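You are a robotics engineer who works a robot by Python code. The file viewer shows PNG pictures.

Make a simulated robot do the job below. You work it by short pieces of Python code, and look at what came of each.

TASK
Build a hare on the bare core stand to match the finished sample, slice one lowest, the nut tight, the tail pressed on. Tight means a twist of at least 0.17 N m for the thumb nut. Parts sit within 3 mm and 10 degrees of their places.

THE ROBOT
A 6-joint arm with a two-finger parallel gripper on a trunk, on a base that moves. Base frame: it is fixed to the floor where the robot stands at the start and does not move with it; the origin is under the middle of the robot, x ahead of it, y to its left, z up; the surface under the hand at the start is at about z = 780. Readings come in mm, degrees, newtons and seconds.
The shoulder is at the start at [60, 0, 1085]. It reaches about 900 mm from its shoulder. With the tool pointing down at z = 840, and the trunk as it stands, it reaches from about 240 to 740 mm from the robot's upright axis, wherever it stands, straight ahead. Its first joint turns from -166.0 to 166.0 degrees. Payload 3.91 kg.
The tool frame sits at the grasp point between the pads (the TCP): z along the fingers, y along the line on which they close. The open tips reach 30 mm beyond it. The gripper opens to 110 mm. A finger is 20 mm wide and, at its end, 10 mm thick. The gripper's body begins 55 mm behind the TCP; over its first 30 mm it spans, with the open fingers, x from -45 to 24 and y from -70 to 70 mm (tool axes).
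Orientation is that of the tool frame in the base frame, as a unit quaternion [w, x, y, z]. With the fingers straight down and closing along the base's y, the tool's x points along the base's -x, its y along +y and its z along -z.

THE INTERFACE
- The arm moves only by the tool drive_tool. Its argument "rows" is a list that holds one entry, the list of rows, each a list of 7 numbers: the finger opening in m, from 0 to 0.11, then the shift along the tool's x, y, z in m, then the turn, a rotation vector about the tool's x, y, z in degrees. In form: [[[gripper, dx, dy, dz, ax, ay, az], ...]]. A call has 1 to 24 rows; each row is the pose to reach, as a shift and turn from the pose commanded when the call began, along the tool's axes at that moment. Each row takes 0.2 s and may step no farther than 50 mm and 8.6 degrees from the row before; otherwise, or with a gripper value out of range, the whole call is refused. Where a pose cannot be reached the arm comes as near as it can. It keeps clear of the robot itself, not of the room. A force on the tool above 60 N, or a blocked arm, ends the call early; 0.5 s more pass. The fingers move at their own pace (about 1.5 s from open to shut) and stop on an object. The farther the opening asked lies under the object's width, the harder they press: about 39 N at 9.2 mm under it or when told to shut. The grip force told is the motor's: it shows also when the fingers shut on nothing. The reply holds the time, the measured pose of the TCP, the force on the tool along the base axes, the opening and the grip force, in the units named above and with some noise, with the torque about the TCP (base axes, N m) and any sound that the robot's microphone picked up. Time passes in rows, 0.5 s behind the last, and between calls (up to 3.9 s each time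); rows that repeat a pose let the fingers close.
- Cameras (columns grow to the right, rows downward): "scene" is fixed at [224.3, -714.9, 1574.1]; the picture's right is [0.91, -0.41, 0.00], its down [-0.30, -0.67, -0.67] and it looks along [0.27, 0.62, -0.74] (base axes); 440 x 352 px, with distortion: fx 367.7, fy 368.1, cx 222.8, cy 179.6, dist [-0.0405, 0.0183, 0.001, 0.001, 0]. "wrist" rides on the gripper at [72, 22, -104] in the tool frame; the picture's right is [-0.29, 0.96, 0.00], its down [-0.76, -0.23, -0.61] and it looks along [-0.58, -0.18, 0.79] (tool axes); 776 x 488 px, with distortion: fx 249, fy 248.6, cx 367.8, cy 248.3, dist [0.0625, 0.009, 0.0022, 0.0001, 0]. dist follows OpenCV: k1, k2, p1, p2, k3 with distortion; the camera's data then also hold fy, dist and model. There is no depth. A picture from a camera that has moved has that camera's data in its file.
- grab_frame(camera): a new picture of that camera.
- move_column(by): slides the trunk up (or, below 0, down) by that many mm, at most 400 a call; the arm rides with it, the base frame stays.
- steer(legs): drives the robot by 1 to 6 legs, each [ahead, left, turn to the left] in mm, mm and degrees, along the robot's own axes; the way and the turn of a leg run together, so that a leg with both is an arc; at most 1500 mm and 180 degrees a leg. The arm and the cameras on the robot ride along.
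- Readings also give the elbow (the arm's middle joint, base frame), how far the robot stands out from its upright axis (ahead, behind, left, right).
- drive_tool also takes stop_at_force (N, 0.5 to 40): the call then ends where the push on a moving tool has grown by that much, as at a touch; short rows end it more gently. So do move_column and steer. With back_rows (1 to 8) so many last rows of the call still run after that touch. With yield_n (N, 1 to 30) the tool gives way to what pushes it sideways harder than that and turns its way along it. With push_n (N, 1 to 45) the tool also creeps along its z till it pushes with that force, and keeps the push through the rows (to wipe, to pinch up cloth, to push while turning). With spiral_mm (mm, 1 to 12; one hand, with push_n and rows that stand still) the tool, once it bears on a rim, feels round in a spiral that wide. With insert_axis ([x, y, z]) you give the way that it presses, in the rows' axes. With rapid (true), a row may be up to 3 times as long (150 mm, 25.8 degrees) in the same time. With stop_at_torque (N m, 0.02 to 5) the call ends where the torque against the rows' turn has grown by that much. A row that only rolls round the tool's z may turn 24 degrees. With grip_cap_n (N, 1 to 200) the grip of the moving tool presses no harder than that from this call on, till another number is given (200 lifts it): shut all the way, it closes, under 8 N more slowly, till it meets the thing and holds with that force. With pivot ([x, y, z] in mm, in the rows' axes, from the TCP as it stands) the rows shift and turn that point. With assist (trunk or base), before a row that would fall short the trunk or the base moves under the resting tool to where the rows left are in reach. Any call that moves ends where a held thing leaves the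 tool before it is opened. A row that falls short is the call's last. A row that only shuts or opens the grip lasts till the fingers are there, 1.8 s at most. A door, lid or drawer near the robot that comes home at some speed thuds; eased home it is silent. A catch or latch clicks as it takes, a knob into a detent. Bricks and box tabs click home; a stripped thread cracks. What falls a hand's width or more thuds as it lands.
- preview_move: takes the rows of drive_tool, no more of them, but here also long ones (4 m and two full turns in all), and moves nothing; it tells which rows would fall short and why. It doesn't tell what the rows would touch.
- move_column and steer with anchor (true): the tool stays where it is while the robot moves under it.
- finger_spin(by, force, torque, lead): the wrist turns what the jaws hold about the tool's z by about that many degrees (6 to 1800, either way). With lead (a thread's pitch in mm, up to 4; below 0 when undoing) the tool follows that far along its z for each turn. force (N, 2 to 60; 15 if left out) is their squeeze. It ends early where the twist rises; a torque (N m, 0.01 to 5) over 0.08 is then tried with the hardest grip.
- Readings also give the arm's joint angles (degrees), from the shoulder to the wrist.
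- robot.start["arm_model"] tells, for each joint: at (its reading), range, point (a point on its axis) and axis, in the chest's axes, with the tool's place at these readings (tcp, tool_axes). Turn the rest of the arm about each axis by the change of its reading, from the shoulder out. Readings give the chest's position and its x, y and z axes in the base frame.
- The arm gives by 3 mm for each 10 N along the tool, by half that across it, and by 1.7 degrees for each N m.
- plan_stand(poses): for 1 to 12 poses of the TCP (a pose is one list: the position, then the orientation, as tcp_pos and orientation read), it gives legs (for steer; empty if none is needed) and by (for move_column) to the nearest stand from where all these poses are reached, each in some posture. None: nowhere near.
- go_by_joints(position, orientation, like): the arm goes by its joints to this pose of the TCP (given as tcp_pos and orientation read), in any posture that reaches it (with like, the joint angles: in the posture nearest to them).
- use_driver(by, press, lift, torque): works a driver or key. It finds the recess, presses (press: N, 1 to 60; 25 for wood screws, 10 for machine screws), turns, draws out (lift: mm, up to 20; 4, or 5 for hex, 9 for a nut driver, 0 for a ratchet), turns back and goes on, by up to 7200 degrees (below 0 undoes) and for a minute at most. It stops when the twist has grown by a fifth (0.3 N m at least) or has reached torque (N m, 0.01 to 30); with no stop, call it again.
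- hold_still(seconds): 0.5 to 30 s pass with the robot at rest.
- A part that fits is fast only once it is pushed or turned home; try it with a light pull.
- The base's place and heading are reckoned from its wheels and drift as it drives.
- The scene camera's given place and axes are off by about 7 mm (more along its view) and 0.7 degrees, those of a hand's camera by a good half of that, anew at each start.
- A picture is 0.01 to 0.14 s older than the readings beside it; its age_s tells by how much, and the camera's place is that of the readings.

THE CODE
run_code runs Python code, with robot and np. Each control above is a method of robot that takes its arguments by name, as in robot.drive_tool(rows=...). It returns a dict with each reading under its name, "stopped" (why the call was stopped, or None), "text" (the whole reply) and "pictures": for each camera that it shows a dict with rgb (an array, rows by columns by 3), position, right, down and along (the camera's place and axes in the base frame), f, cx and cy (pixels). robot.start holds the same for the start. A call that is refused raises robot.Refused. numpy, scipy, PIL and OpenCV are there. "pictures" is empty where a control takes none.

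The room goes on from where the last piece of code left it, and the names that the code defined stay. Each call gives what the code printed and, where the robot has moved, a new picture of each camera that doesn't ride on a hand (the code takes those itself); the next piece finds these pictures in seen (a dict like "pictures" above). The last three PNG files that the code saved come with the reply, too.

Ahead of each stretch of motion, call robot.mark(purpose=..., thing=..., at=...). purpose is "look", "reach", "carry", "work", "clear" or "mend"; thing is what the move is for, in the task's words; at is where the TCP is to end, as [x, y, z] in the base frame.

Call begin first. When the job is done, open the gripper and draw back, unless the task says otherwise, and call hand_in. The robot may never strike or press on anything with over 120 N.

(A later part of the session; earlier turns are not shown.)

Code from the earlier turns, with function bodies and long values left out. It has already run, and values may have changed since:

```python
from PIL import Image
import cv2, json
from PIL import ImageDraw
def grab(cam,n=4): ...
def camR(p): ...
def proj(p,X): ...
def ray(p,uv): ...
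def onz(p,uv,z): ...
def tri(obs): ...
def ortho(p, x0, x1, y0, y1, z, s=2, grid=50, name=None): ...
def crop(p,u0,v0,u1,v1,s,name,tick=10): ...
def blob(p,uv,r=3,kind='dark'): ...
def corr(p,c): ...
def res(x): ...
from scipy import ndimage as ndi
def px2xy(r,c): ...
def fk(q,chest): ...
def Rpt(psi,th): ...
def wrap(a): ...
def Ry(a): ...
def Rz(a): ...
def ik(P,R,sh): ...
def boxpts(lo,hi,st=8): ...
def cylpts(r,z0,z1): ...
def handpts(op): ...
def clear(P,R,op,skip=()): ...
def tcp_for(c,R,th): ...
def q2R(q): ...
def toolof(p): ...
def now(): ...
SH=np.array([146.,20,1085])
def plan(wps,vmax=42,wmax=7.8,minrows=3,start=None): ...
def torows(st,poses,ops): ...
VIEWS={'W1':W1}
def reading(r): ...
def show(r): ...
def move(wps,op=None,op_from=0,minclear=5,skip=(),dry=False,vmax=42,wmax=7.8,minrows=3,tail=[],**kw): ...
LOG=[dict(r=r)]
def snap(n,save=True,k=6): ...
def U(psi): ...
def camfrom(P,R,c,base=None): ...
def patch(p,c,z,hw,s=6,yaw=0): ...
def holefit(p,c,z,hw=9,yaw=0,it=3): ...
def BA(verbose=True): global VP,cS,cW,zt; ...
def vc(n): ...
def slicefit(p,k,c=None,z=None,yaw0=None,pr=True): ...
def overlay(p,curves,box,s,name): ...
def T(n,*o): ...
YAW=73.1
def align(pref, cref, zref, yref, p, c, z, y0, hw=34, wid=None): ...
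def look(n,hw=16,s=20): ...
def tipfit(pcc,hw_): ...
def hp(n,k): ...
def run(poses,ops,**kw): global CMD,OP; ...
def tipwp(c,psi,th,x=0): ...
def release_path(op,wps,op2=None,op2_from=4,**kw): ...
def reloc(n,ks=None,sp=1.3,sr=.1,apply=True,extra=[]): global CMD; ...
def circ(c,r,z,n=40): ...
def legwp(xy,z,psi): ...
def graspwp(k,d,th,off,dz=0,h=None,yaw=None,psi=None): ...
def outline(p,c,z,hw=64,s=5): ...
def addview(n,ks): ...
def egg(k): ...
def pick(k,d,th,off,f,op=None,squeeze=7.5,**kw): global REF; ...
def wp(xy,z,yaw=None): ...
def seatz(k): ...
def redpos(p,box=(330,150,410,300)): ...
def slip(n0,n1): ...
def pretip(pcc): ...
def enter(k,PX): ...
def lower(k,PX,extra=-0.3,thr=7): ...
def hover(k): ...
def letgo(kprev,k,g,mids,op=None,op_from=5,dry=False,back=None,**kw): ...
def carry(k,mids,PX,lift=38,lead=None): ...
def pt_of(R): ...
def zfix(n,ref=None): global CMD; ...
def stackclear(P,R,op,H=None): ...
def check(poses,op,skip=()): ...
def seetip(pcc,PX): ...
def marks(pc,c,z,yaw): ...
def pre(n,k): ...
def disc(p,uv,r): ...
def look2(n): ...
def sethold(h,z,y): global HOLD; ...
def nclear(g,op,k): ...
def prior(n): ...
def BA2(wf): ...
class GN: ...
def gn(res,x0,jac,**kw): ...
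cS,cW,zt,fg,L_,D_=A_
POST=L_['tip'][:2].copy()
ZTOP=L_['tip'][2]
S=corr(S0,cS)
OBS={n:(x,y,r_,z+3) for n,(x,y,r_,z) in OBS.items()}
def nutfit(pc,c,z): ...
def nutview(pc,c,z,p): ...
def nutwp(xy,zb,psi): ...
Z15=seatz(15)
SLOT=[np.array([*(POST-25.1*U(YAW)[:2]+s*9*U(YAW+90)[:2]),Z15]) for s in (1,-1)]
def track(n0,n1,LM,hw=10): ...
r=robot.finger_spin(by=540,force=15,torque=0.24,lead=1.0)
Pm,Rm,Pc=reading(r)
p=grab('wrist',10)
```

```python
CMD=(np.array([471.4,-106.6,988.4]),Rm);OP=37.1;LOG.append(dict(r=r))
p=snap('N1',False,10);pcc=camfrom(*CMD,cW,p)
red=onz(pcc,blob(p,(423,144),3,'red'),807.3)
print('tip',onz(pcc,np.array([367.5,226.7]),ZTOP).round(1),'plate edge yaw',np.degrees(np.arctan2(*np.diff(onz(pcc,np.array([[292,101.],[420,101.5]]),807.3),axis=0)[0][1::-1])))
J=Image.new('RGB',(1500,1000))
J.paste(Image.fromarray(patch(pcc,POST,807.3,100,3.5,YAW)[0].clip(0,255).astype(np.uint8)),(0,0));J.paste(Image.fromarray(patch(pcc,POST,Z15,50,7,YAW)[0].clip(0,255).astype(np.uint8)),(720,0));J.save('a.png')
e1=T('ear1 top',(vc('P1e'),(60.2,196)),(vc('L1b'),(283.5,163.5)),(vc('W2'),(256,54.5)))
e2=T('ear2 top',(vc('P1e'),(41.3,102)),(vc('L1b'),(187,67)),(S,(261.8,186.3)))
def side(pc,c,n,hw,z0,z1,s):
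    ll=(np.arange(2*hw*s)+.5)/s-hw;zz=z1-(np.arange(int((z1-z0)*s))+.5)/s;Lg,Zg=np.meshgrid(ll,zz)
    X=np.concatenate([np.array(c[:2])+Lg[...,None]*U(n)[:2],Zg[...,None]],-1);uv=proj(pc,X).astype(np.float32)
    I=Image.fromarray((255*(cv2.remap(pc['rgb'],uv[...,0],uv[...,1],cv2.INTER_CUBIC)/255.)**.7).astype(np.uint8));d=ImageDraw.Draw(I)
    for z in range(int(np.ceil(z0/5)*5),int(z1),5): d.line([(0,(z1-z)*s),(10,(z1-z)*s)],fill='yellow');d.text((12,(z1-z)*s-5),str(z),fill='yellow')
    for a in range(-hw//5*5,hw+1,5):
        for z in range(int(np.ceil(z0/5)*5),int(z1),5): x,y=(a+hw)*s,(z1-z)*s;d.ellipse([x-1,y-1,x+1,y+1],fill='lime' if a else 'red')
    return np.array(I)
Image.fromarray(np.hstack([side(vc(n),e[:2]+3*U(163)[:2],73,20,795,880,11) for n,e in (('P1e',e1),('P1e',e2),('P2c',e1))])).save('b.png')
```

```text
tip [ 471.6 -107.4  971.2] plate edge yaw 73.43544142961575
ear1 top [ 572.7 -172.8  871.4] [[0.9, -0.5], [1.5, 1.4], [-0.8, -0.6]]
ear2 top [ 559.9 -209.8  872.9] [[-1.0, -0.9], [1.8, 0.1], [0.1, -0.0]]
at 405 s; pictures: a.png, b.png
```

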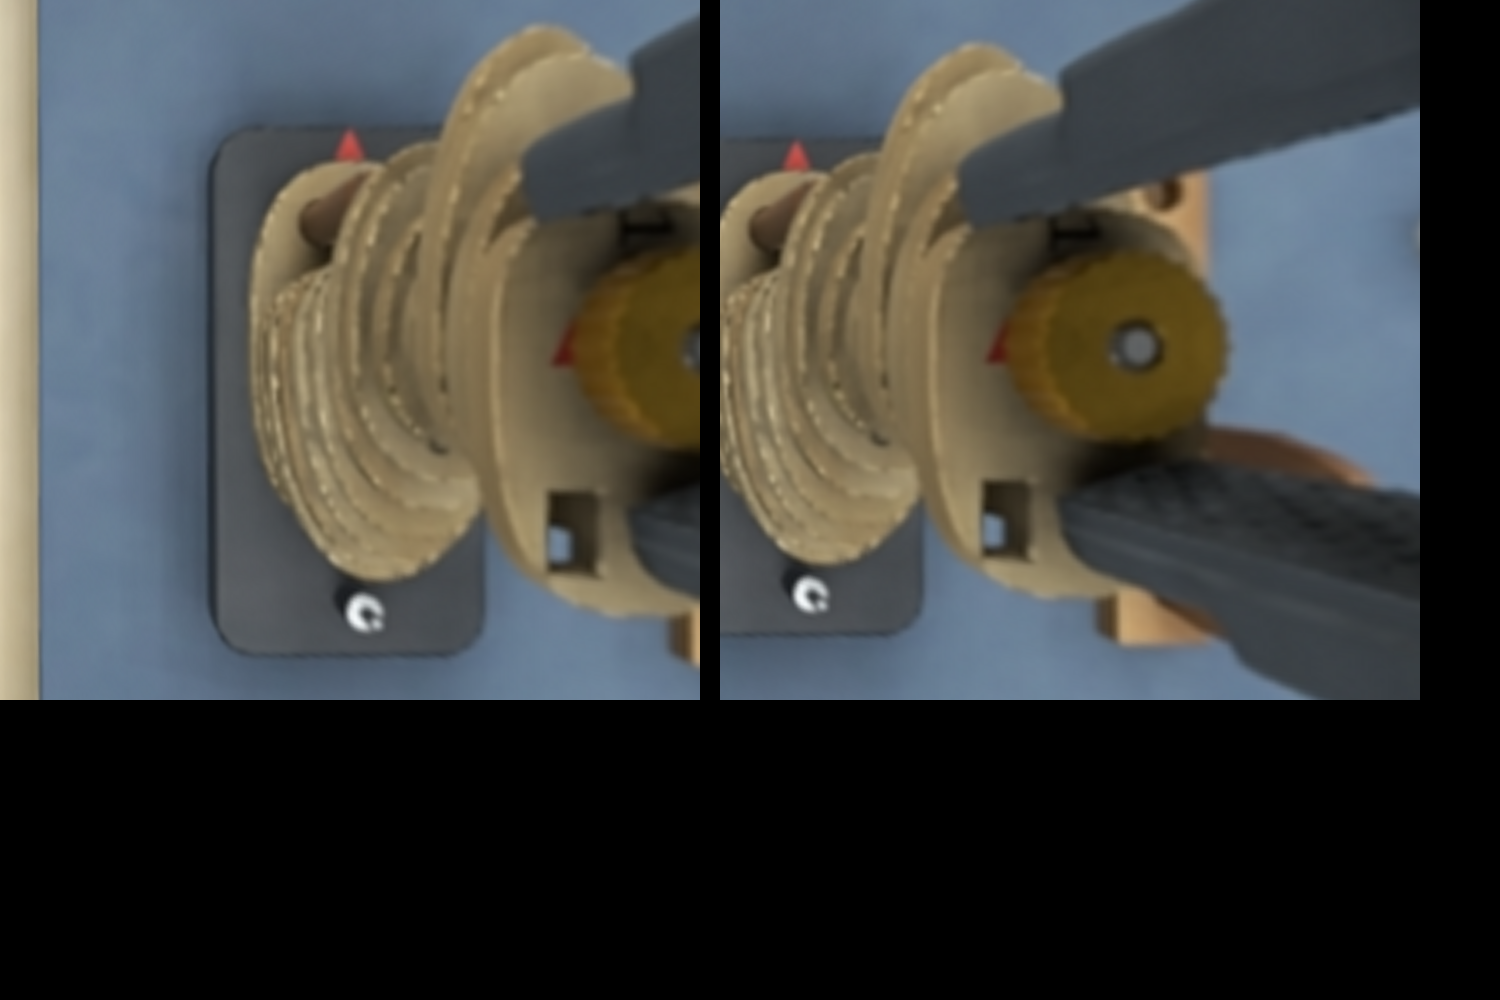

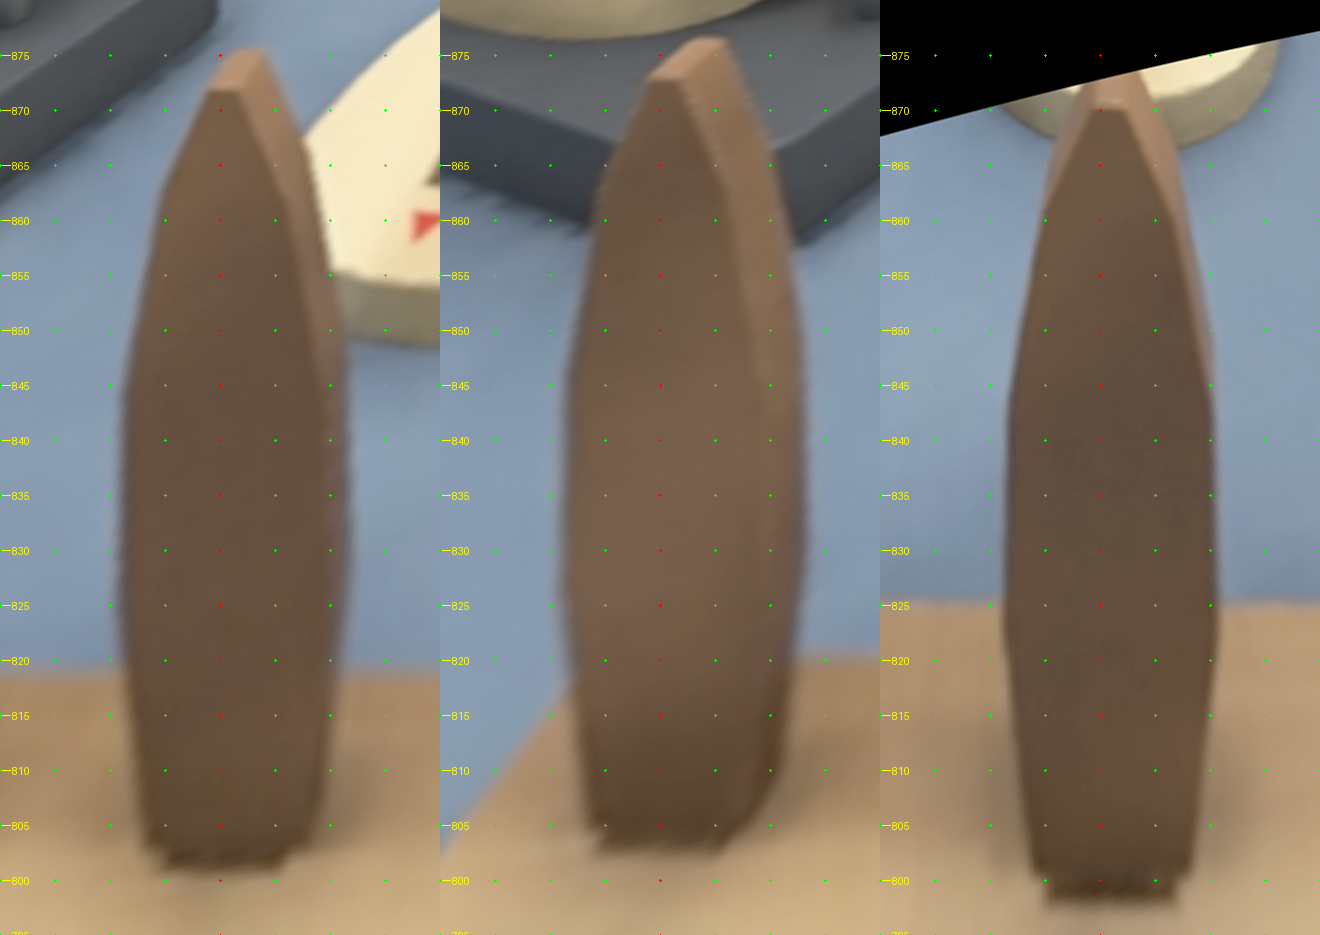

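```python
EAR=[np.array([572.6,-172.7,872.]),np.array([560.3,-210.2,872.])]
OBS['nut']=(*POST,12.5,970.5)
for e,nm,th in [(EAR[0],'ear1',15),(EAR[0],'ear1',18),(EAR[1],'ear2',10),(EAR[1],'ear2',15)]:
    g=tipwp([e[0],e[1],827],163.1,th,-2);R=Rpt(163.1,th);print(nm,th,clear(g[0],R,27,('ear1','ear2')),round(stackclear(g[0],R,27)),ik(g[0],R,SH)[0].round())
for s,th in [(SLOT[1],15),(SLOT[0],10)]:
    g=tipwp([s[0],s[1],Z15+24.3],163.1,th,-2);R=Rpt(163.1,th);print(clear(g[0],R,27),round(stackclear(g[0],R,27)),ik(g[0],R,SH)[0].round())
w=[(CMD[0]+[0,0,28],180,0),(CMD[0]+[25,-12,40],177,3),(np.array([565,-168,985]),166,13),tipwp([EAR[0][0],EAR[0][1],884],163.1,15,-2)]
move(w,dry=True,op=37,skip=('nut',))
```

```text
ear1 15 (49, 'nut') 41 [23. 59. 73. -2. 63. -6.]
ear1 18 (58, 'nut') 48 [23. 60. 70. -2. 68. -5.]
ear2 10 (45, 'nut') 37 [ 28.  57.  77.  -2.  57. -10.]
ear2 15 (50, 'sears') 48 [28. 59. 72. -3. 64. -9.]
(9, 'nut') 22 [24. 30. 93. -2. 72. -6.]
(7, 'post') 23 [ 25.  24. 100.  -2.  65.  -7.]
rows 9 clear (8, 'ear2') qmin [ 21.  19.  73.  -2.  52. -21.] qmax [ 23.  52. 107.  -0.  74.  -6.] dq 9.0
  stack clear [12, 35, 42, 42, 52, 64, 71, 71, 70]
at 405 s; pictures: none, as the robot has not moved
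```

```python
robot.mark(purpose='reach',thing='first ear',at=tipwp([EAR[0][0],EAR[0][1],827],163.1,15,-2)[0].round().tolist())
r=move(w,op=27.5,op_from=3,skip=('nut',))
def earview(n,e,zs,k=10):
    p=snap(n,False,k);pcc=camfrom(*CMD,cW,p)
    def rect(c,a,b,z): 
        f_,l=U(YAW),U(YAW+90);c=np.array([c[0],c[1],z]);t=np.linspace(-1,1,7)[:,None]
        return np.concatenate([c+a*f_*t+b*l,c+a*f_*t-b*l,c+b*l*t+a*f_,c+b*l*t-a*f_])
    q=dict(pcc);q['rgb']=(255*np.clip(p['rgb']/200.,0,1)**.7).astype(np.uint8)
    cs=[(rect(e,a,b,z),col) for a,b,z,col in zs];uv=np.concatenate([proj(pcc,c) for c,_ in cs]);m=((uv.min(0)+uv.max(0))/2).astype(int)
    I=overlay(q,cs,(m[0]-30,m[1]-35,m[0]+30,m[1]+35),14,None)
    J=Image.new('RGB',(840+776,980));J.paste(I,(0,0));J.paste(Image.fromarray(p['rgb']),(840,0));J.save('a.png');return pcc
pcc=earview('E1a',EAR[0],[(1.5,3,872,'lime'),(9.7,3,825,'cyan'),(5.3,3.3,802.7,'red')])
```

```text
rows 9 clear (8, 'ear2') qmin [ 21.  19.  73.  -2.  52. -21.] qmax [ 23.  52. 107.  -0.  74.  -6.] dq 9.0
  stack clear [12, 35, 42, 42, 52, 64, 71, 71, 70]
t 406.9 stop None | cmd [ 578.2 -174.4  913.5] [163.1  15. ] | cam-cmd [0.8 0.4 0.8] tcp-cmd [ 0.6 -2.3 -0.9] rot [ 0.2   0.12 -0.13] | F [0.1, 0.3, 0.1] M [0.01, -0.02, 0.02] op 27.3 0.1 chest z 1084.1
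at 407 s; pictures: scene, a.png
```

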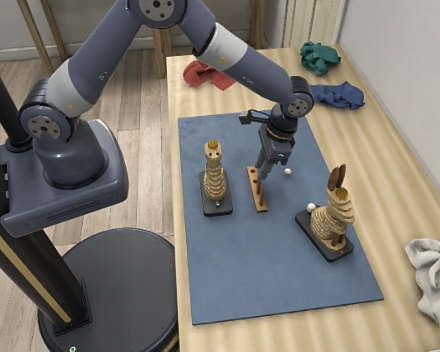

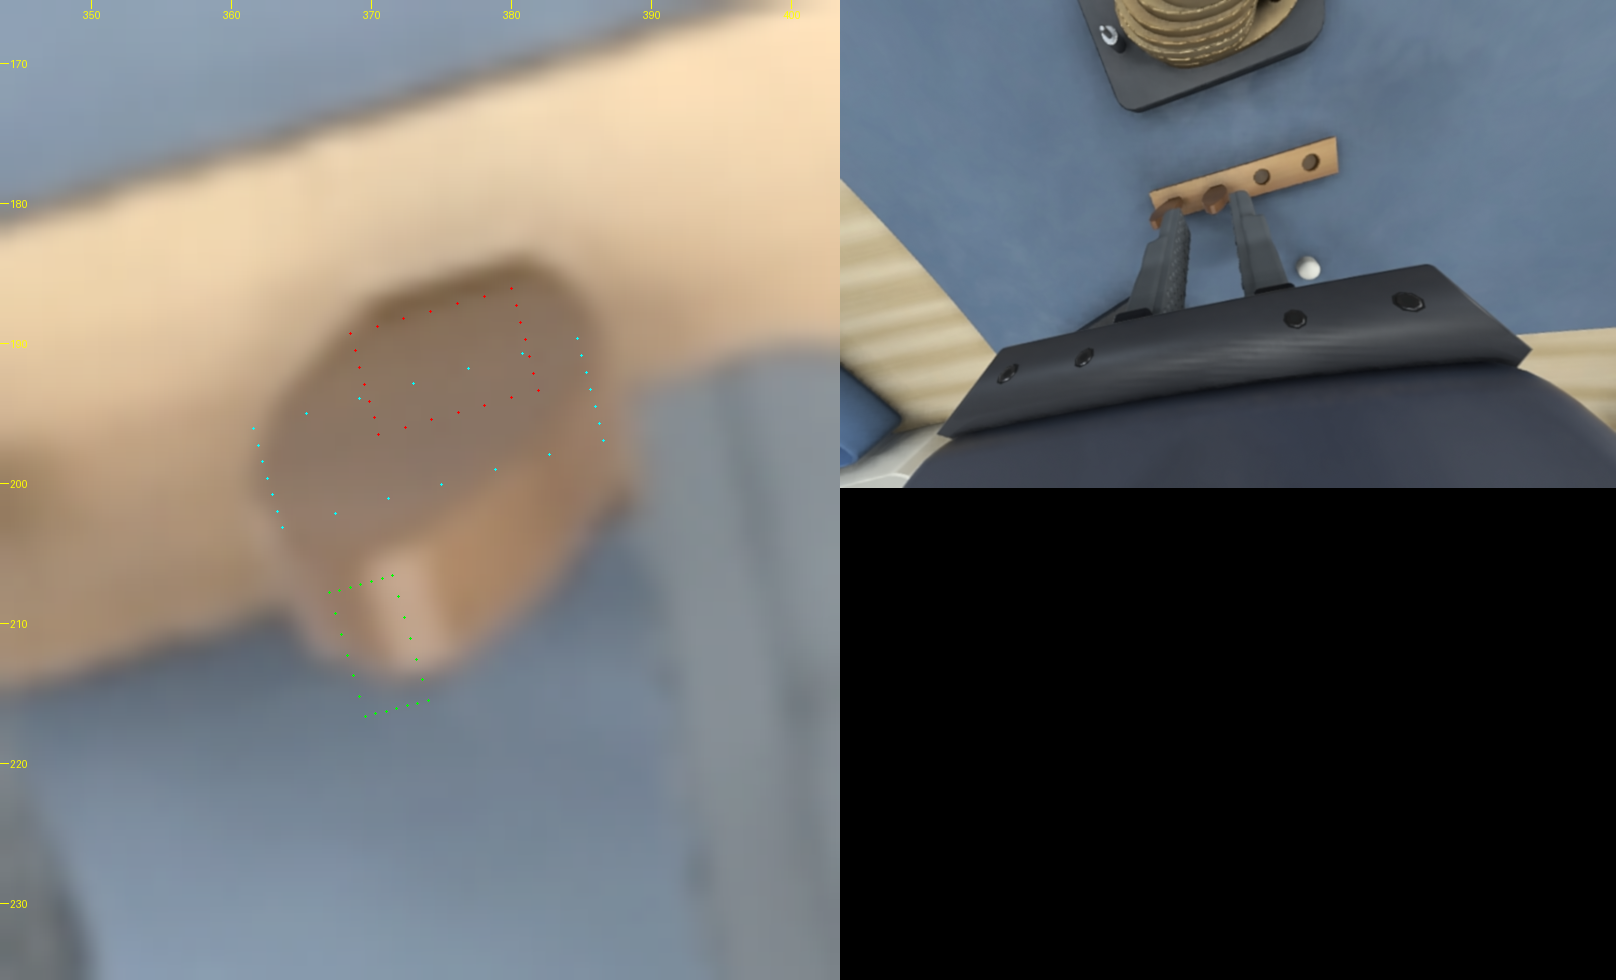

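```python
ZR=802.7
RH=[]
for c in [(583.8,-134.2),(595.6,-95.8)]:
    hs=[holefit(vc(n),c,ZR,hw=10) for n in ['G6a','P12c','P13c','P2c','G15a','P11b']]
    hs=np.array([h[0] for h in hs if h is not None]);print(hs.round(1));RH.append(np.array([*np.median(hs,0),ZR]))
def rackloc(n,apply=True):
    p=VIEWS[n];pc=camfrom(*p['cmd'],cW,p);ex=[]
    for X in RH:
        h=holefit(pc,X,ZR,hw=10)
        if h is not None and np.linalg.norm(h[0]-X[:2])<4: ex.append((X,h[2]));print((h[0]-X[:2]).round(2),round(2*np.sqrt(h[1]/np.pi),1))
    return reloc(n,ks=[],extra=ex,sp=1.2,sr=.1,apply=apply)
pc=rackloc('E1a')
print('top',onz(pc,np.array([372.7,209.0]),872).round(1),'slot edge',onz(pc,np.array([375.3,185.2]),ZR).round(1),'rack yaw',np.degrees(np.arctan2(*(RH[1]-RH[0])[1::-1])))
print(RH[0][:2]-(RH[1]-RH[0])[:2],RH[0][:2]-2*(RH[1]-RH[0])[:2])
```

```text
[[ 584.3 -133.5]
 [ 584.1 -132.9]
 [ 583.9 -133.8]
 [ 583.6 -132.8]
 [ 585.4 -135. ]
 [ 584.4 -133.3]]
[[595.5 -95.6]
 [595.4 -94.4]
 [595.2 -95.3]
 [594.1 -95.1]
 [596.7 -96.3]
 [595.9 -94.9]]
[-0.53  0.84] 13.6
[-0.53  1.02] 13.1
reloc [] [ 0.58 -0.85 -0.36 -0.01 -0.01 -0.01] res 0.3
top [ 572.3 -171.4  872. ] slot edge [ 568.6 -170.6  802.7] rack yaw 73.57019332226592
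[ 572.91082959 -171.59842144] [ 561.64947495 -209.78786107]
at 407 s; pictures: none, as the robot has not moved
```

```python
EAR[0]=np.array([572.4,-171.5,872.])
g=tipwp([EAR[0][0],EAR[0][1],827],163.3,15,-2)
r=move([g],vmax=20,skip=('ear1','ear2'),tail=[12.5],minclear=3)
assert 16<r['opening']<21
pcc=earview('E1b',EAR[0],[(1.5,3,872,'lime'),(7,3,803,'cyan'),(5.8,3.9,802.7,'red')])
```

```text
rows 6 clear (49, 'nut') qmin [23. 53. 73. -2. 63. -6.] qmax [24. 59. 73. -2. 69. -6.] dq 2.0
  stack clear [70, 67, 54, 45, 41, 40]
t 408.8 stop None | cmd [ 578.  -173.2  856.5] [163.3  15. ] | cam-cmd [1.5 1.6 0.9] tcp-cmd [0.8 0.2 0.3] rot [ 0.19  0.08 -0.3 ] | F [-1.0, 0.5, 0.0] M [0.04, -0.02, -0.02] op 18.7 25.0 chest z 1084.1
at 409 s; pictures: scene, a.png
```

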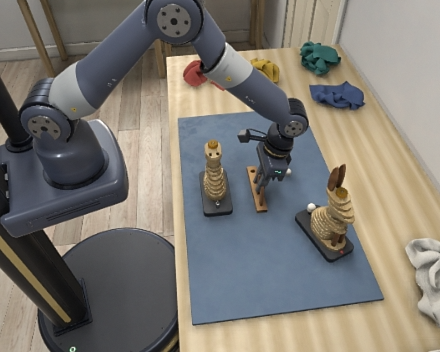

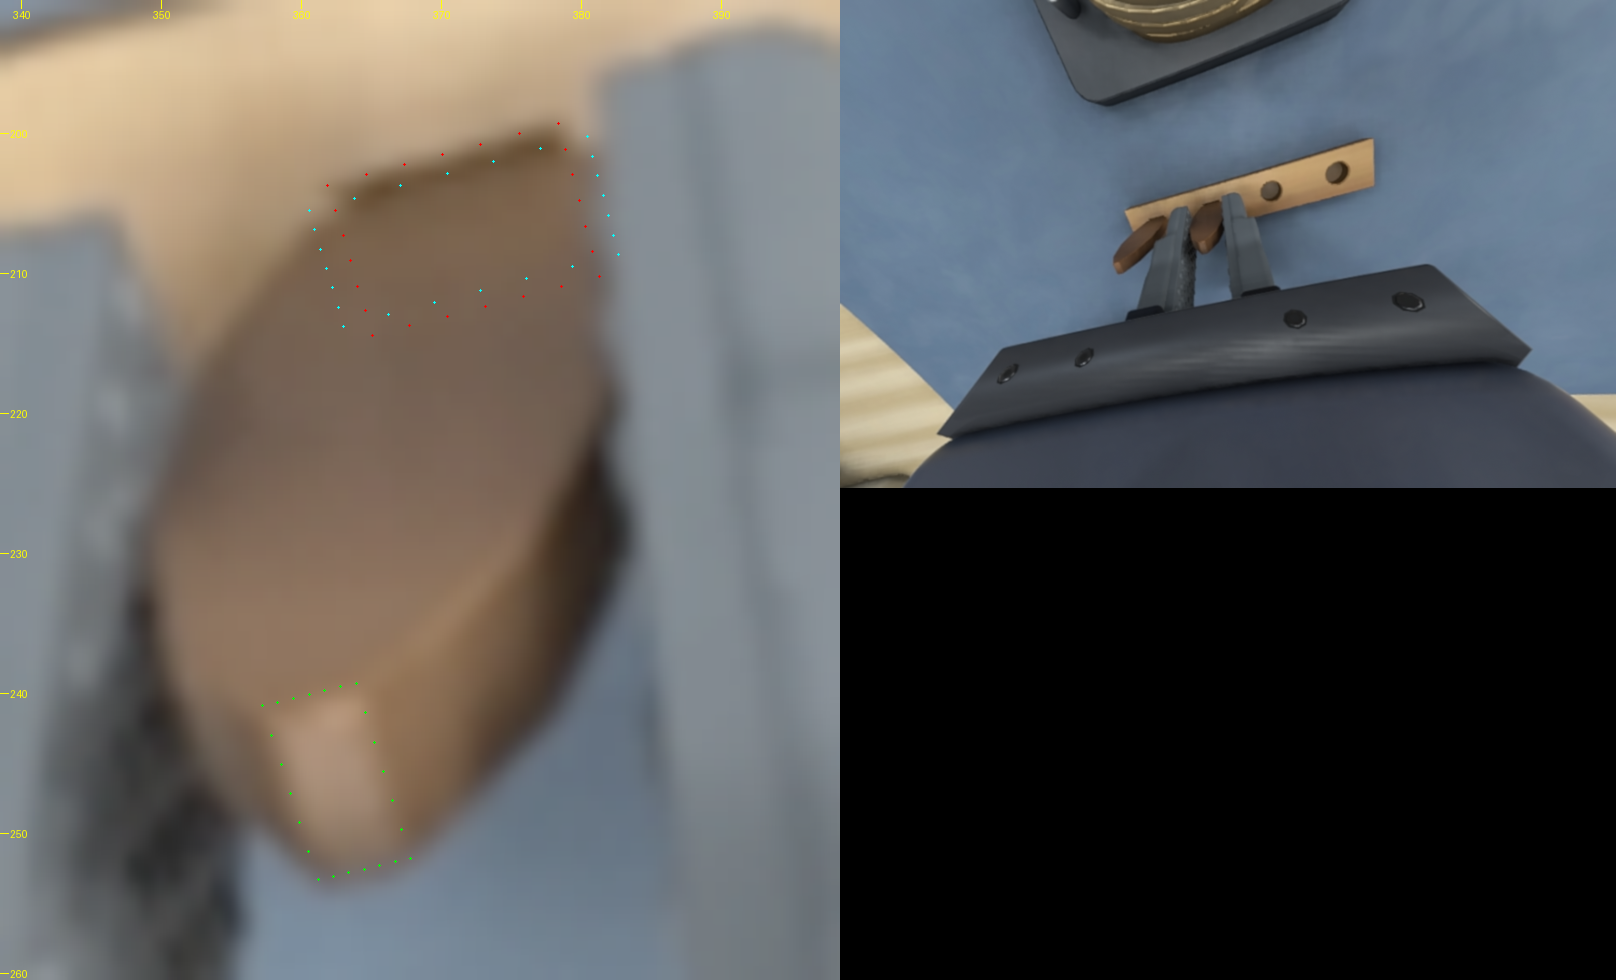

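```python
eT=CMD[1].T@(np.array([*EAR[0][:2],ZR])-CMD[0]);ETH=15
def earwp(xy,z,psi=163.1): return (np.array([xy[0],xy[1],z])-Rpt(psi,ETH)@eT,psi,ETH)
OBS.pop('ear1')
robot.mark(purpose='carry',thing='first ear',at=earwp(SLOT[1],Z15)[0].round().tolist())
side_=-U(163.1)[:2]
r=move([earwp(EAR[0],ZR+24,163.3),earwp(EAR[0][:2]+[-12,6],ZR+80),earwp(SLOT[1][:2]+45*side_,Z15+14),earwp(SLOT[1][:2]+14*side_,Z15+18)],skip=('ear2',))
def slotfit(pc,c):
    im,X=patch(pc,c,Z15,9,12,YAW);g=im[...,0];n=g.shape[0];ax=9-(np.arange(n)+.5)/12;out=[]
    for G,hw,band in ((g,5.3,1.8),(g.T,3.3,3.5)):
        pr=G[:,np.abs(ax)<band].mean(1);dg=ndi.gaussian_filter1d(pr,2.5,order=1)
        a=np.where(np.abs(ax-hw)<2.2,dg,1e9).argmin();b=np.where(np.abs(ax+hw)<2.2,dg,-1e9).argmax();out.append((ax[a],ax[b]))
    cc=np.array(c[:2])+np.mean(out[0])*U(YAW)[:2]+np.mean(out[1])*U(YAW+90)[:2]
    print('slot',cc.round(2),'size %.2f x %.2f'%(out[0][0]-out[0][1],out[1][0]-out[1][1]));return cc
pcc=earview('E1c',SLOT[1][:2]+14*side_,[(7,3,Z15+18,'cyan'),(5,3,Z15+9,'red')])
s0,s1=slotfit(pcc,SLOT[0]),slotfit(pcc,SLOT[1]);print('head yaw',np.degrees(np.arctan2(*(s0-s1)[::-1]))-90,SLOT)
Image.fromarray(patch(pcc,SLOT[1],Z15,25,16,YAW)[0].clip(0,255).astype(np.uint8)).save('b.png')
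```

```text
rows 8 clear (30, 'nut') qmin [23. 30. 73. -2. 64. -6.] qmax [24. 57. 89. -2. 77. -6.] dq 5.0
  stack clear [45, 63, 63, 50, 43, 45, 43, 41]
t 410.8 stop None | cmd [ 491.6 -140.1 1027.8] [163.1  15. ] | cam-cmd [0.1 1.  1.2] tcp-cmd [ 0.3 -0.7  1.1] rot [ 0.18  0.11 -0.05] | F [-0.2, 0.3, -0.3] M [0.0, -0.03, -0.01] op 18.7 25.1 chest z 1084.1
slot [ 455.51 -128.65] size 11.08 x 7.25
slot [ 472.84 -133.82] size 11.08 x 6.92
head yaw 73.36403398125915 [array([ 455.44732316, -129.14852746,  956.01107862]), array([ 472.66996767, -134.38116695,  956.01107862])]
at 411 s; pictures: scene, a.png, b.png
```

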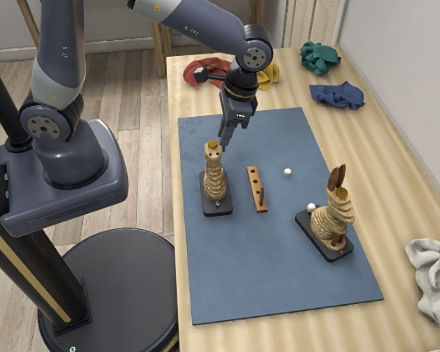

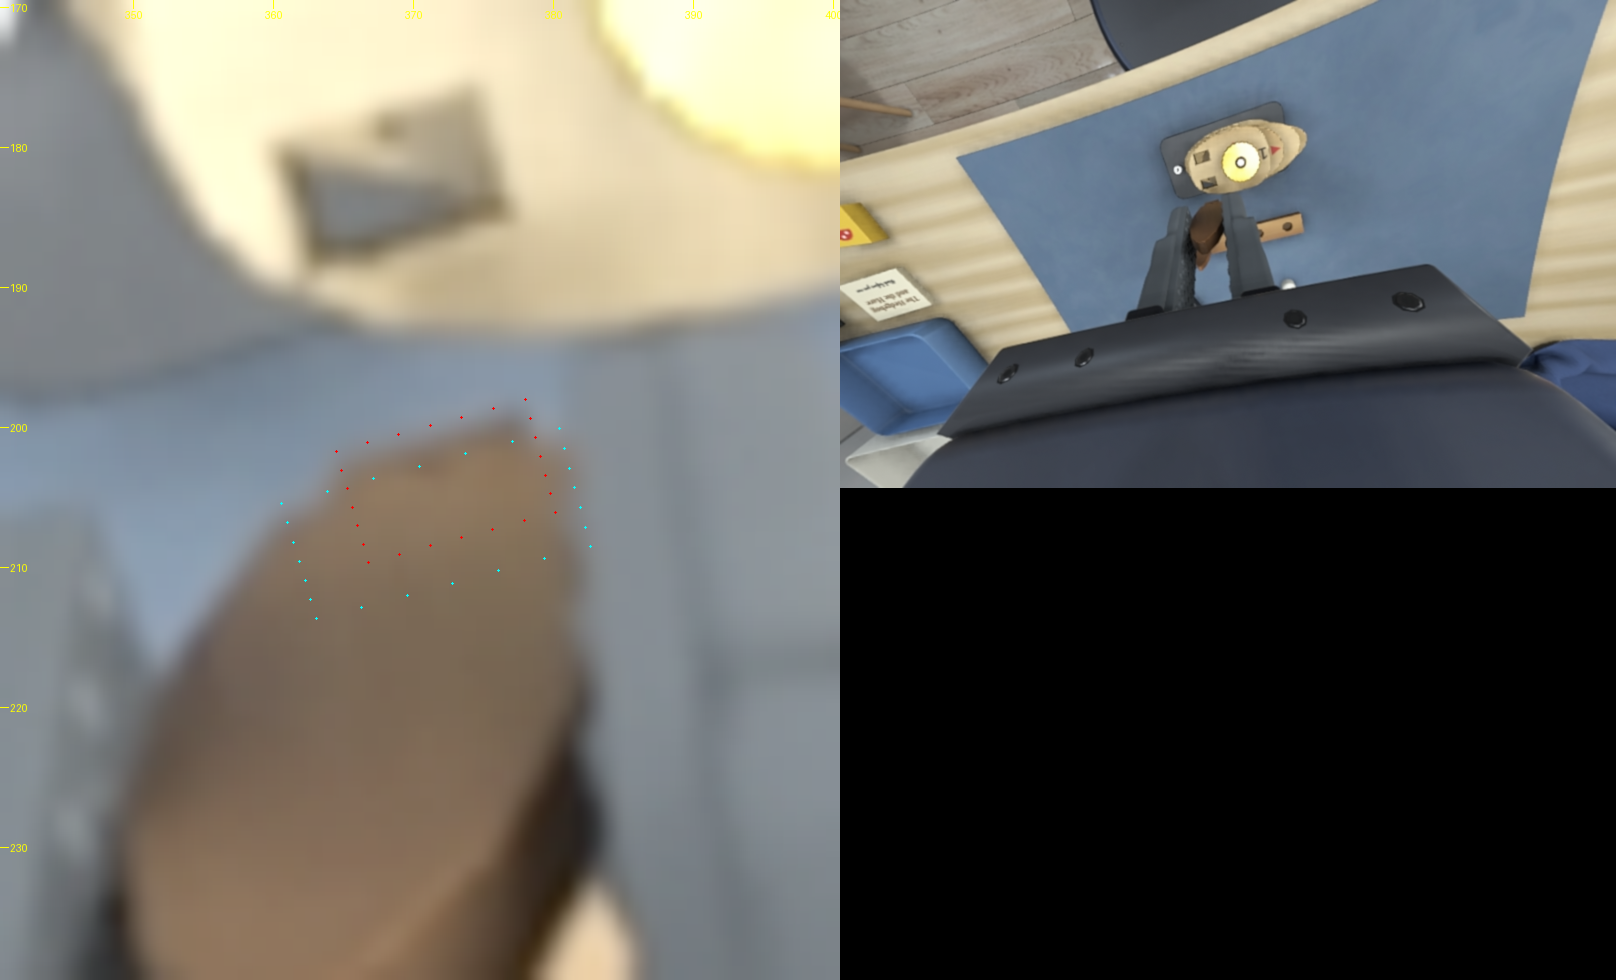

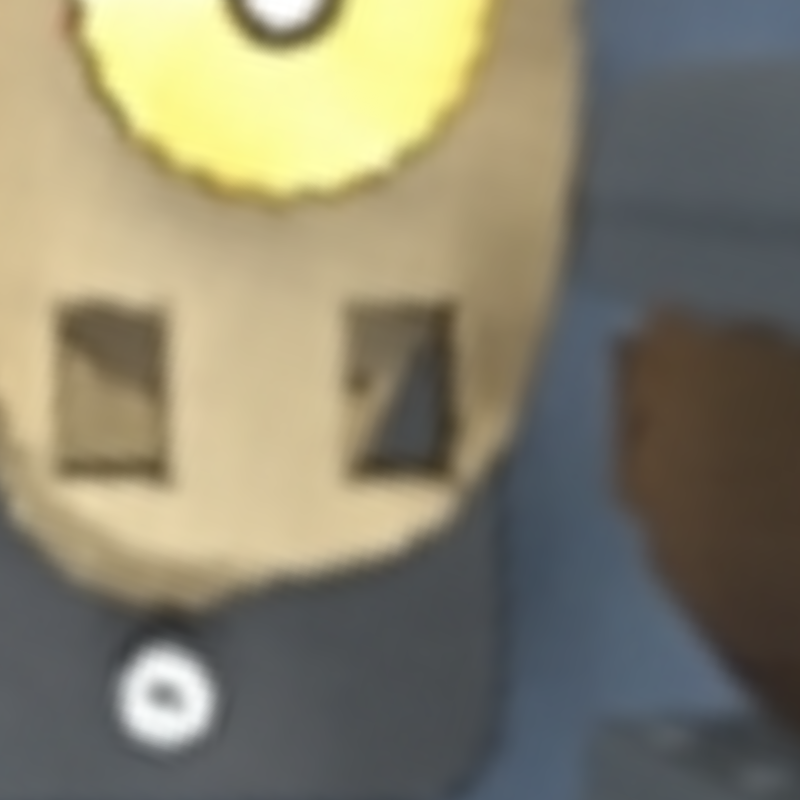

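```python
EX=s1+[0,0.1]
r=move([earwp(EX+2*side_,Z15+16),earwp(EX,Z15+12)],vmax=12,minrows=4)
pcc=earview('E1d',EX,[(5,3,Z15+12-7,'red'),(5.35,3.35,Z15,'lime')])
d=track('E1c','E1d',[np.array([*s0,Z15]),np.array([*(POST+[0,0.5]),ZTOP])],7)
```

```text
rows 4 clear (20, 'nut') qmin [24. 28. 90. -2. 74. -6.] qmax [24. 29. 93. -2. 76. -6.] dq 1.0
  stack clear [41, 39, 36, 34]
t 411.9 stop None | cmd [ 478.4 -135.4 1021.8] [163.1  15. ] | cam-cmd [0.2 1.  2.2] tcp-cmd [ 0.3 -0.2  0.6] rot [ 0.19  0.14 -0.05] | F [0.2, 0.1, 0.4] M [0.05, 0.03, 0.02] op 18.7 24.7 chest z 1084.1
  mark [ 456. -129.  956.] [-0.1 -0.1] 0.91
  mark [ 471. -107.  971.] [ 0.  -0.1] 0.59
at 412 s; pictures: scene, a.png
```

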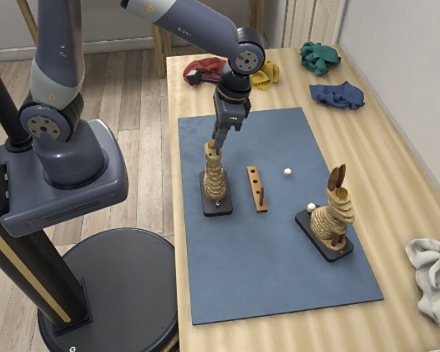

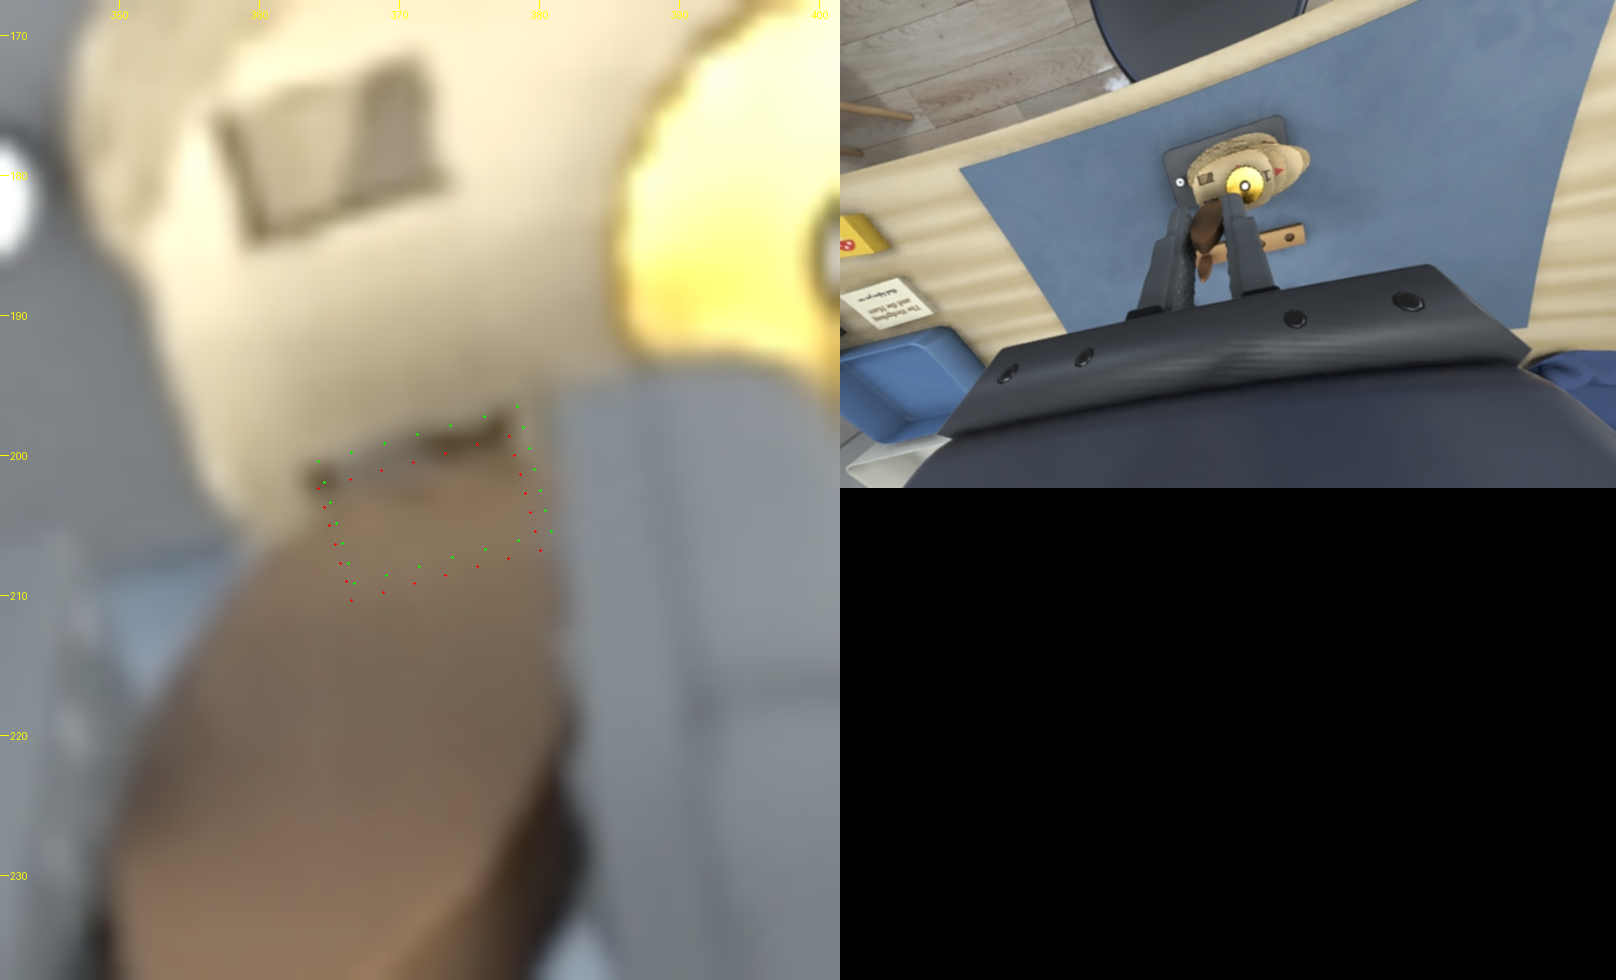

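```python
EX=EX-0.25*U(YAW)[:2]+[-0.05,0]
r=move([earwp(EX,Z15+10.5),earwp(EX,Z15-1.2)],vmax=2.2,stop_at_force=7,minclear=3)
print('shoulder',(CMD[0]+CMD[1]@eT)[2]-Z15)
pcc=earview('E1e',EX,[(7,3,Z15,'cyan')])
```

```text
rows 9 clear (8, 'nut') qmin [24. 29. 93. -2. 72. -6.] qmax [24. 30. 93. -2. 74. -6.] dq 0.0
  stack clear [34, 32, 30, 28, 26, 24, 22, 21, 21]
t 413.9 stop None | cmd [ 478.3 -135.7 1008.6] [163.1  15. ] | cam-cmd [0.9 0.5 3. ] tcp-cmd [ 0.5 -0.8  1.8] rot [0.27 0.01 0.02] | F [0.5, 1.1, 3.8] M [0.05, -0.01, 0.01] op 18.7 24.9 chest z 1084.2
shoulder -1.2000000000000455
at 414 s; pictures: scene, a.png
```

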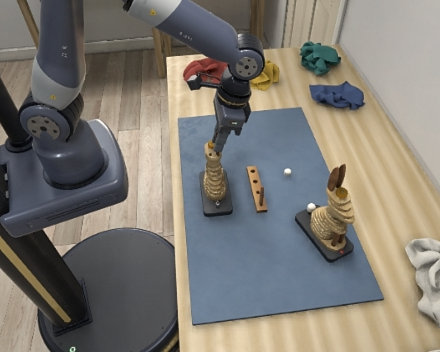

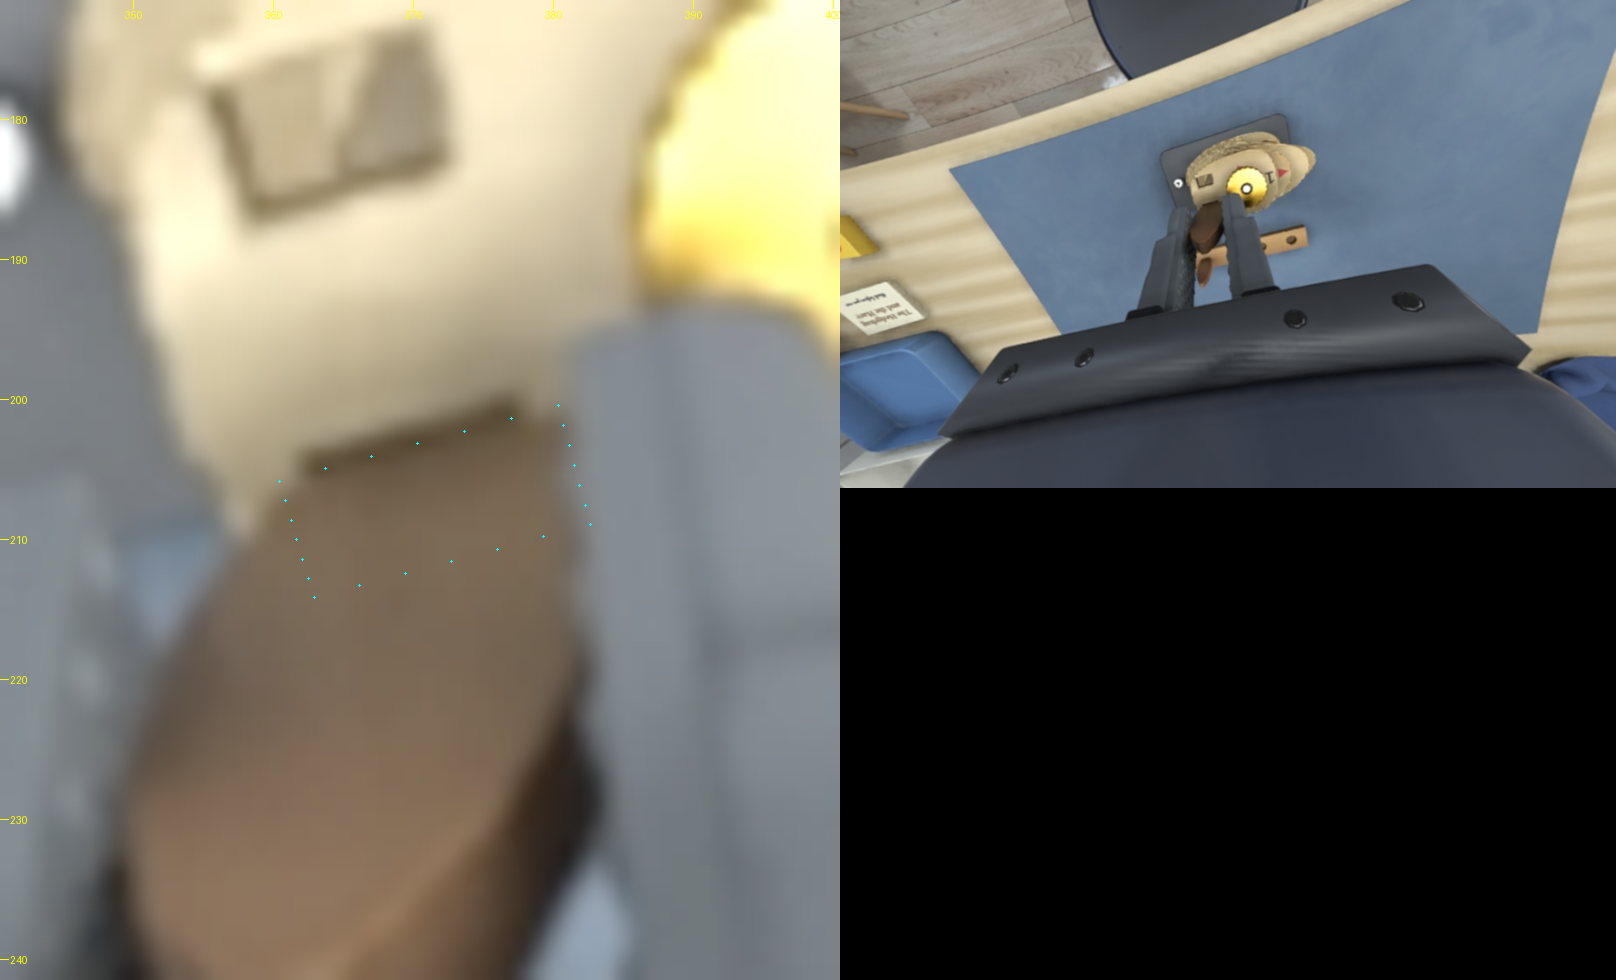

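```python
robot.mark(purpose='clear',thing='first ear',at=(CMD[0]+[30,-9,5]).round().tolist())
run([CMD],[28])
OBS['hearF']=(*s1,6,1025.5)
EAR[1]=np.array([561.0,-209.8,872.])
robot.mark(purpose='reach',thing='second ear',at=tipwp([EAR[1][0],EAR[1][1],827],163.3,10,-4)[0].round().tolist())
r=move([(CMD[0]+np.r_[14*side_,3],163.1,15),(CMD[0]+np.r_[42*side_,2]+[0,-4,0],163.1,14),(np.array([556,-200,965]),163.2,11),tipwp([EAR[1][0],EAR[1][1],884],163.3,10,-4)],vmax=32,skip=('hearF',))
pcc=earview('E2a',EAR[1],[(1.5,3,872,'lime'),(9.7,3,825,'cyan'),(5.8,3.9,802.7,'red')])
```

```text
t 415.0 stop None | cmd [ 478.3 -135.7 1008.6] [163.1  15. ] | cam-cmd [0.8 0.6 4. ] tcp-cmd [ 0.6 -1.2  2. ] rot [ 0.31  0.28 -0.13] | F [-0.8, -0.3, 0.2] M [-0.03, 0.0, 0.0] op 27.4 0.0 chest z 1084.1
   > mean force: [-0.42, 0.1, 0.49]
rows 9 clear (10, 'ear2') qmin [ 24.  31.  77.  -2.  63. -10.] qmax [28. 50. 92. -2. 74. -6.] dq 5.0
  stack clear [23, 28, 36, 45, 59, 69, 76, 73, 72]
t 418.0 stop None | cmd [ 562.2 -210.2  914.2] [163.3  10. ] | cam-cmd [-0.2  2.2  2.1] tcp-cmd [0.1 1.5 0.4] rot [-0.02 -0.06 -0.27] | F [0.9, -0.8, -0.3] M [0.01, 0.03, 0.01] op 27.4 0.0 chest z 1084.1
at 418 s; pictures: scene, a.png
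```

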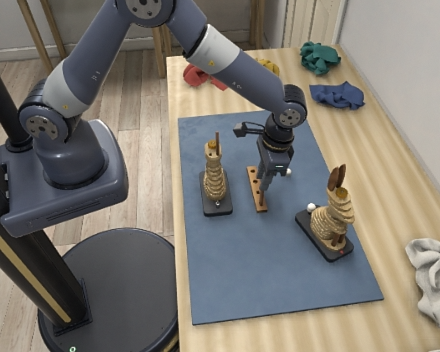

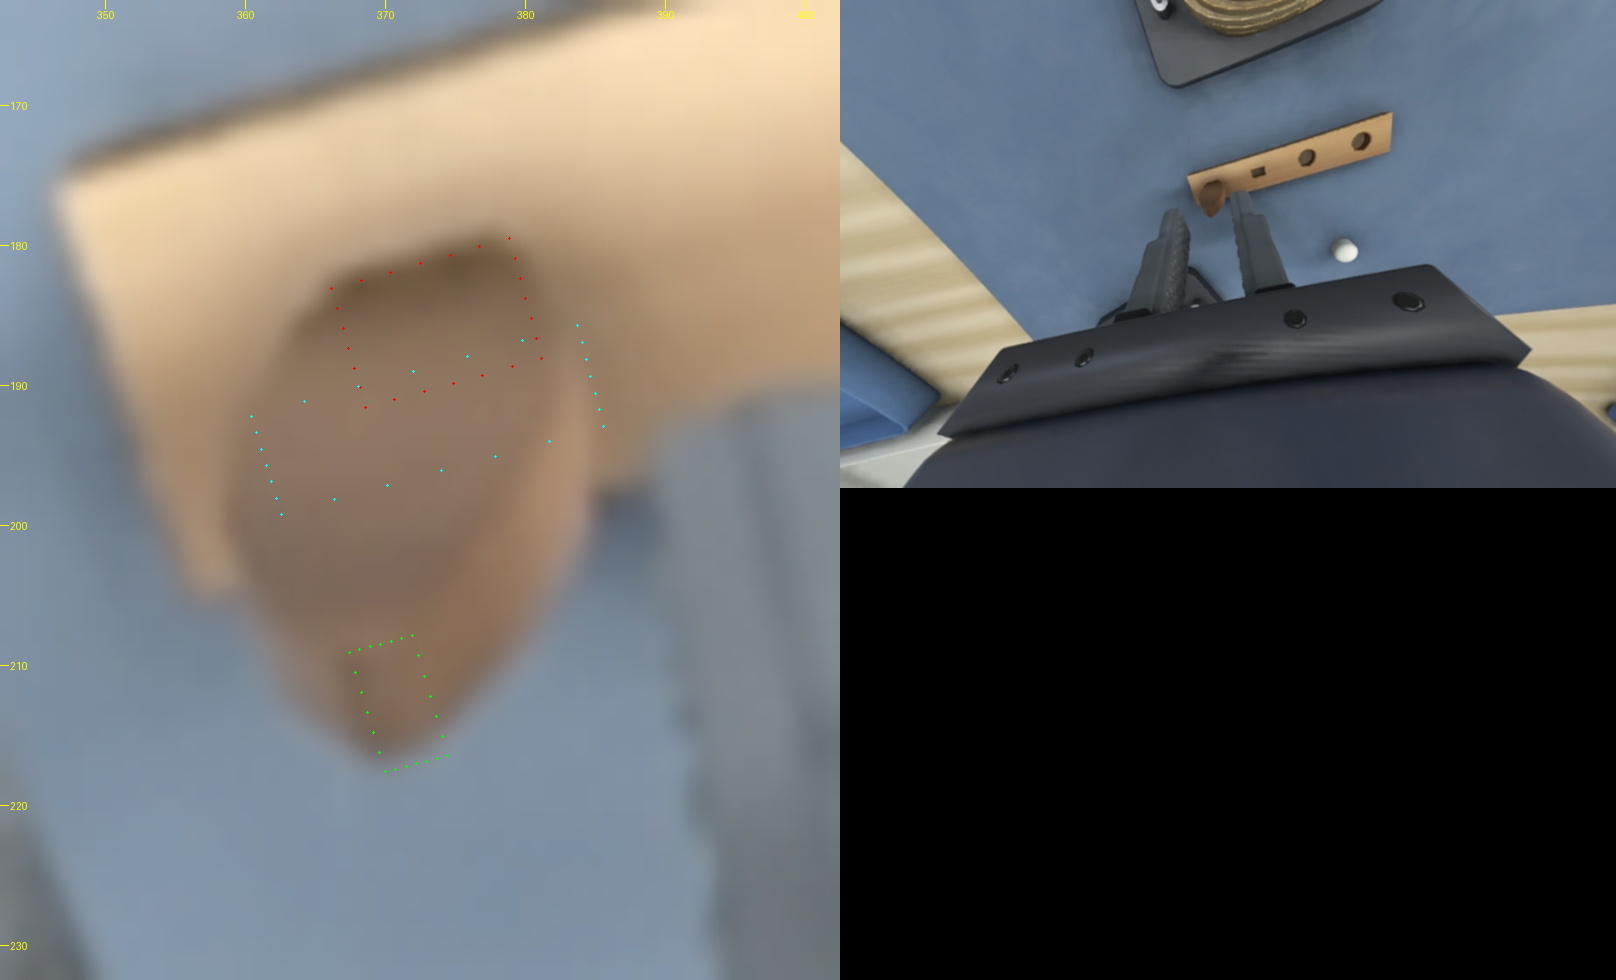

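```python
print(CMD[0],pt_of(CMD[1]),OP)
print(EAR,SLOT,Z15,ZR,EX)
print(OBS)
```

```text
[ 562.21663985 -210.16500945  914.2388253 ] (np.float64(163.3), np.float64(10.000000000000002)) 28
[array([ 572.4, -171.5,  872. ]), array([ 561. , -209.8,  872. ])] [array([ 455.44732316, -129.14852746,  956.01107862]), array([ 472.66996767, -134.38116695,  956.01107862])] 956.0110786177627 802.7 [ 472.7168684  -133.96222909]
{'post': (471.8, -107.6, 5, 971.5), 'stud': (450.8, -175.6, 7, 831), 'ear2': (560, -210.2, 10, 874), 'stail': (659, -294, 11, 846), 'sbody': (662, -349, 42, 890), 'shead': (663, -374, 45, 960), 'sears': (663, -342, 22, 1025), 'tail': (687.2, -138.2, 10, 811), 'legN': (473, -71.8, 6, 866), 'legF': (491, -77.2, 6, 866), 'nut': (np.float64(471.35527047290515), np.float64(-107.74882624597255), 12.5, 970.5), 'hearF': (np.float64(472.83954394970647), np.float64(-133.82302569083583), 6, 1025.5)}
at 418 s; pictures: none, as the robot has not moved
```

```python
e2=np.array([560.9,-210.1])
g=tipwp([e2[0],e2[1],827],163.3,10,-4)
robot.mark(purpose='reach',thing='second ear',at=g[0].round(1).tolist())
r=move([g],vmax=20,skip=('ear2',),tail=[12.5],minclear=3)
earview('E2b',e2,[(1.5,3,872,'lime'),(7,3,803,'cyan'),(5.8,3.9,802.7,'red')]);
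```

```text
rows 6 clear (28, 'hearF') qmin [ 28.  51.  77.  -2.  57. -10.] qmax [ 28.  56.  77.  -2.  62. -10.] dq 2.0
  stack clear [70, 61, 48, 41, 37, 36]
t 420.1 stop None | cmd [ 562.1 -210.5  857.2] [163.3  10. ] | cam-cmd [0.8 1.5 2.8] tcp-cmd [-0.   0.3  2.4] rot [-0.    0.07 -0.28] | F [-0.3, -1.3, -0.8] M [-0.02, 0.0, -0.03] op 18.6 23.7 chest z 1084.1
at 420 s; pictures: scene, a.png
```

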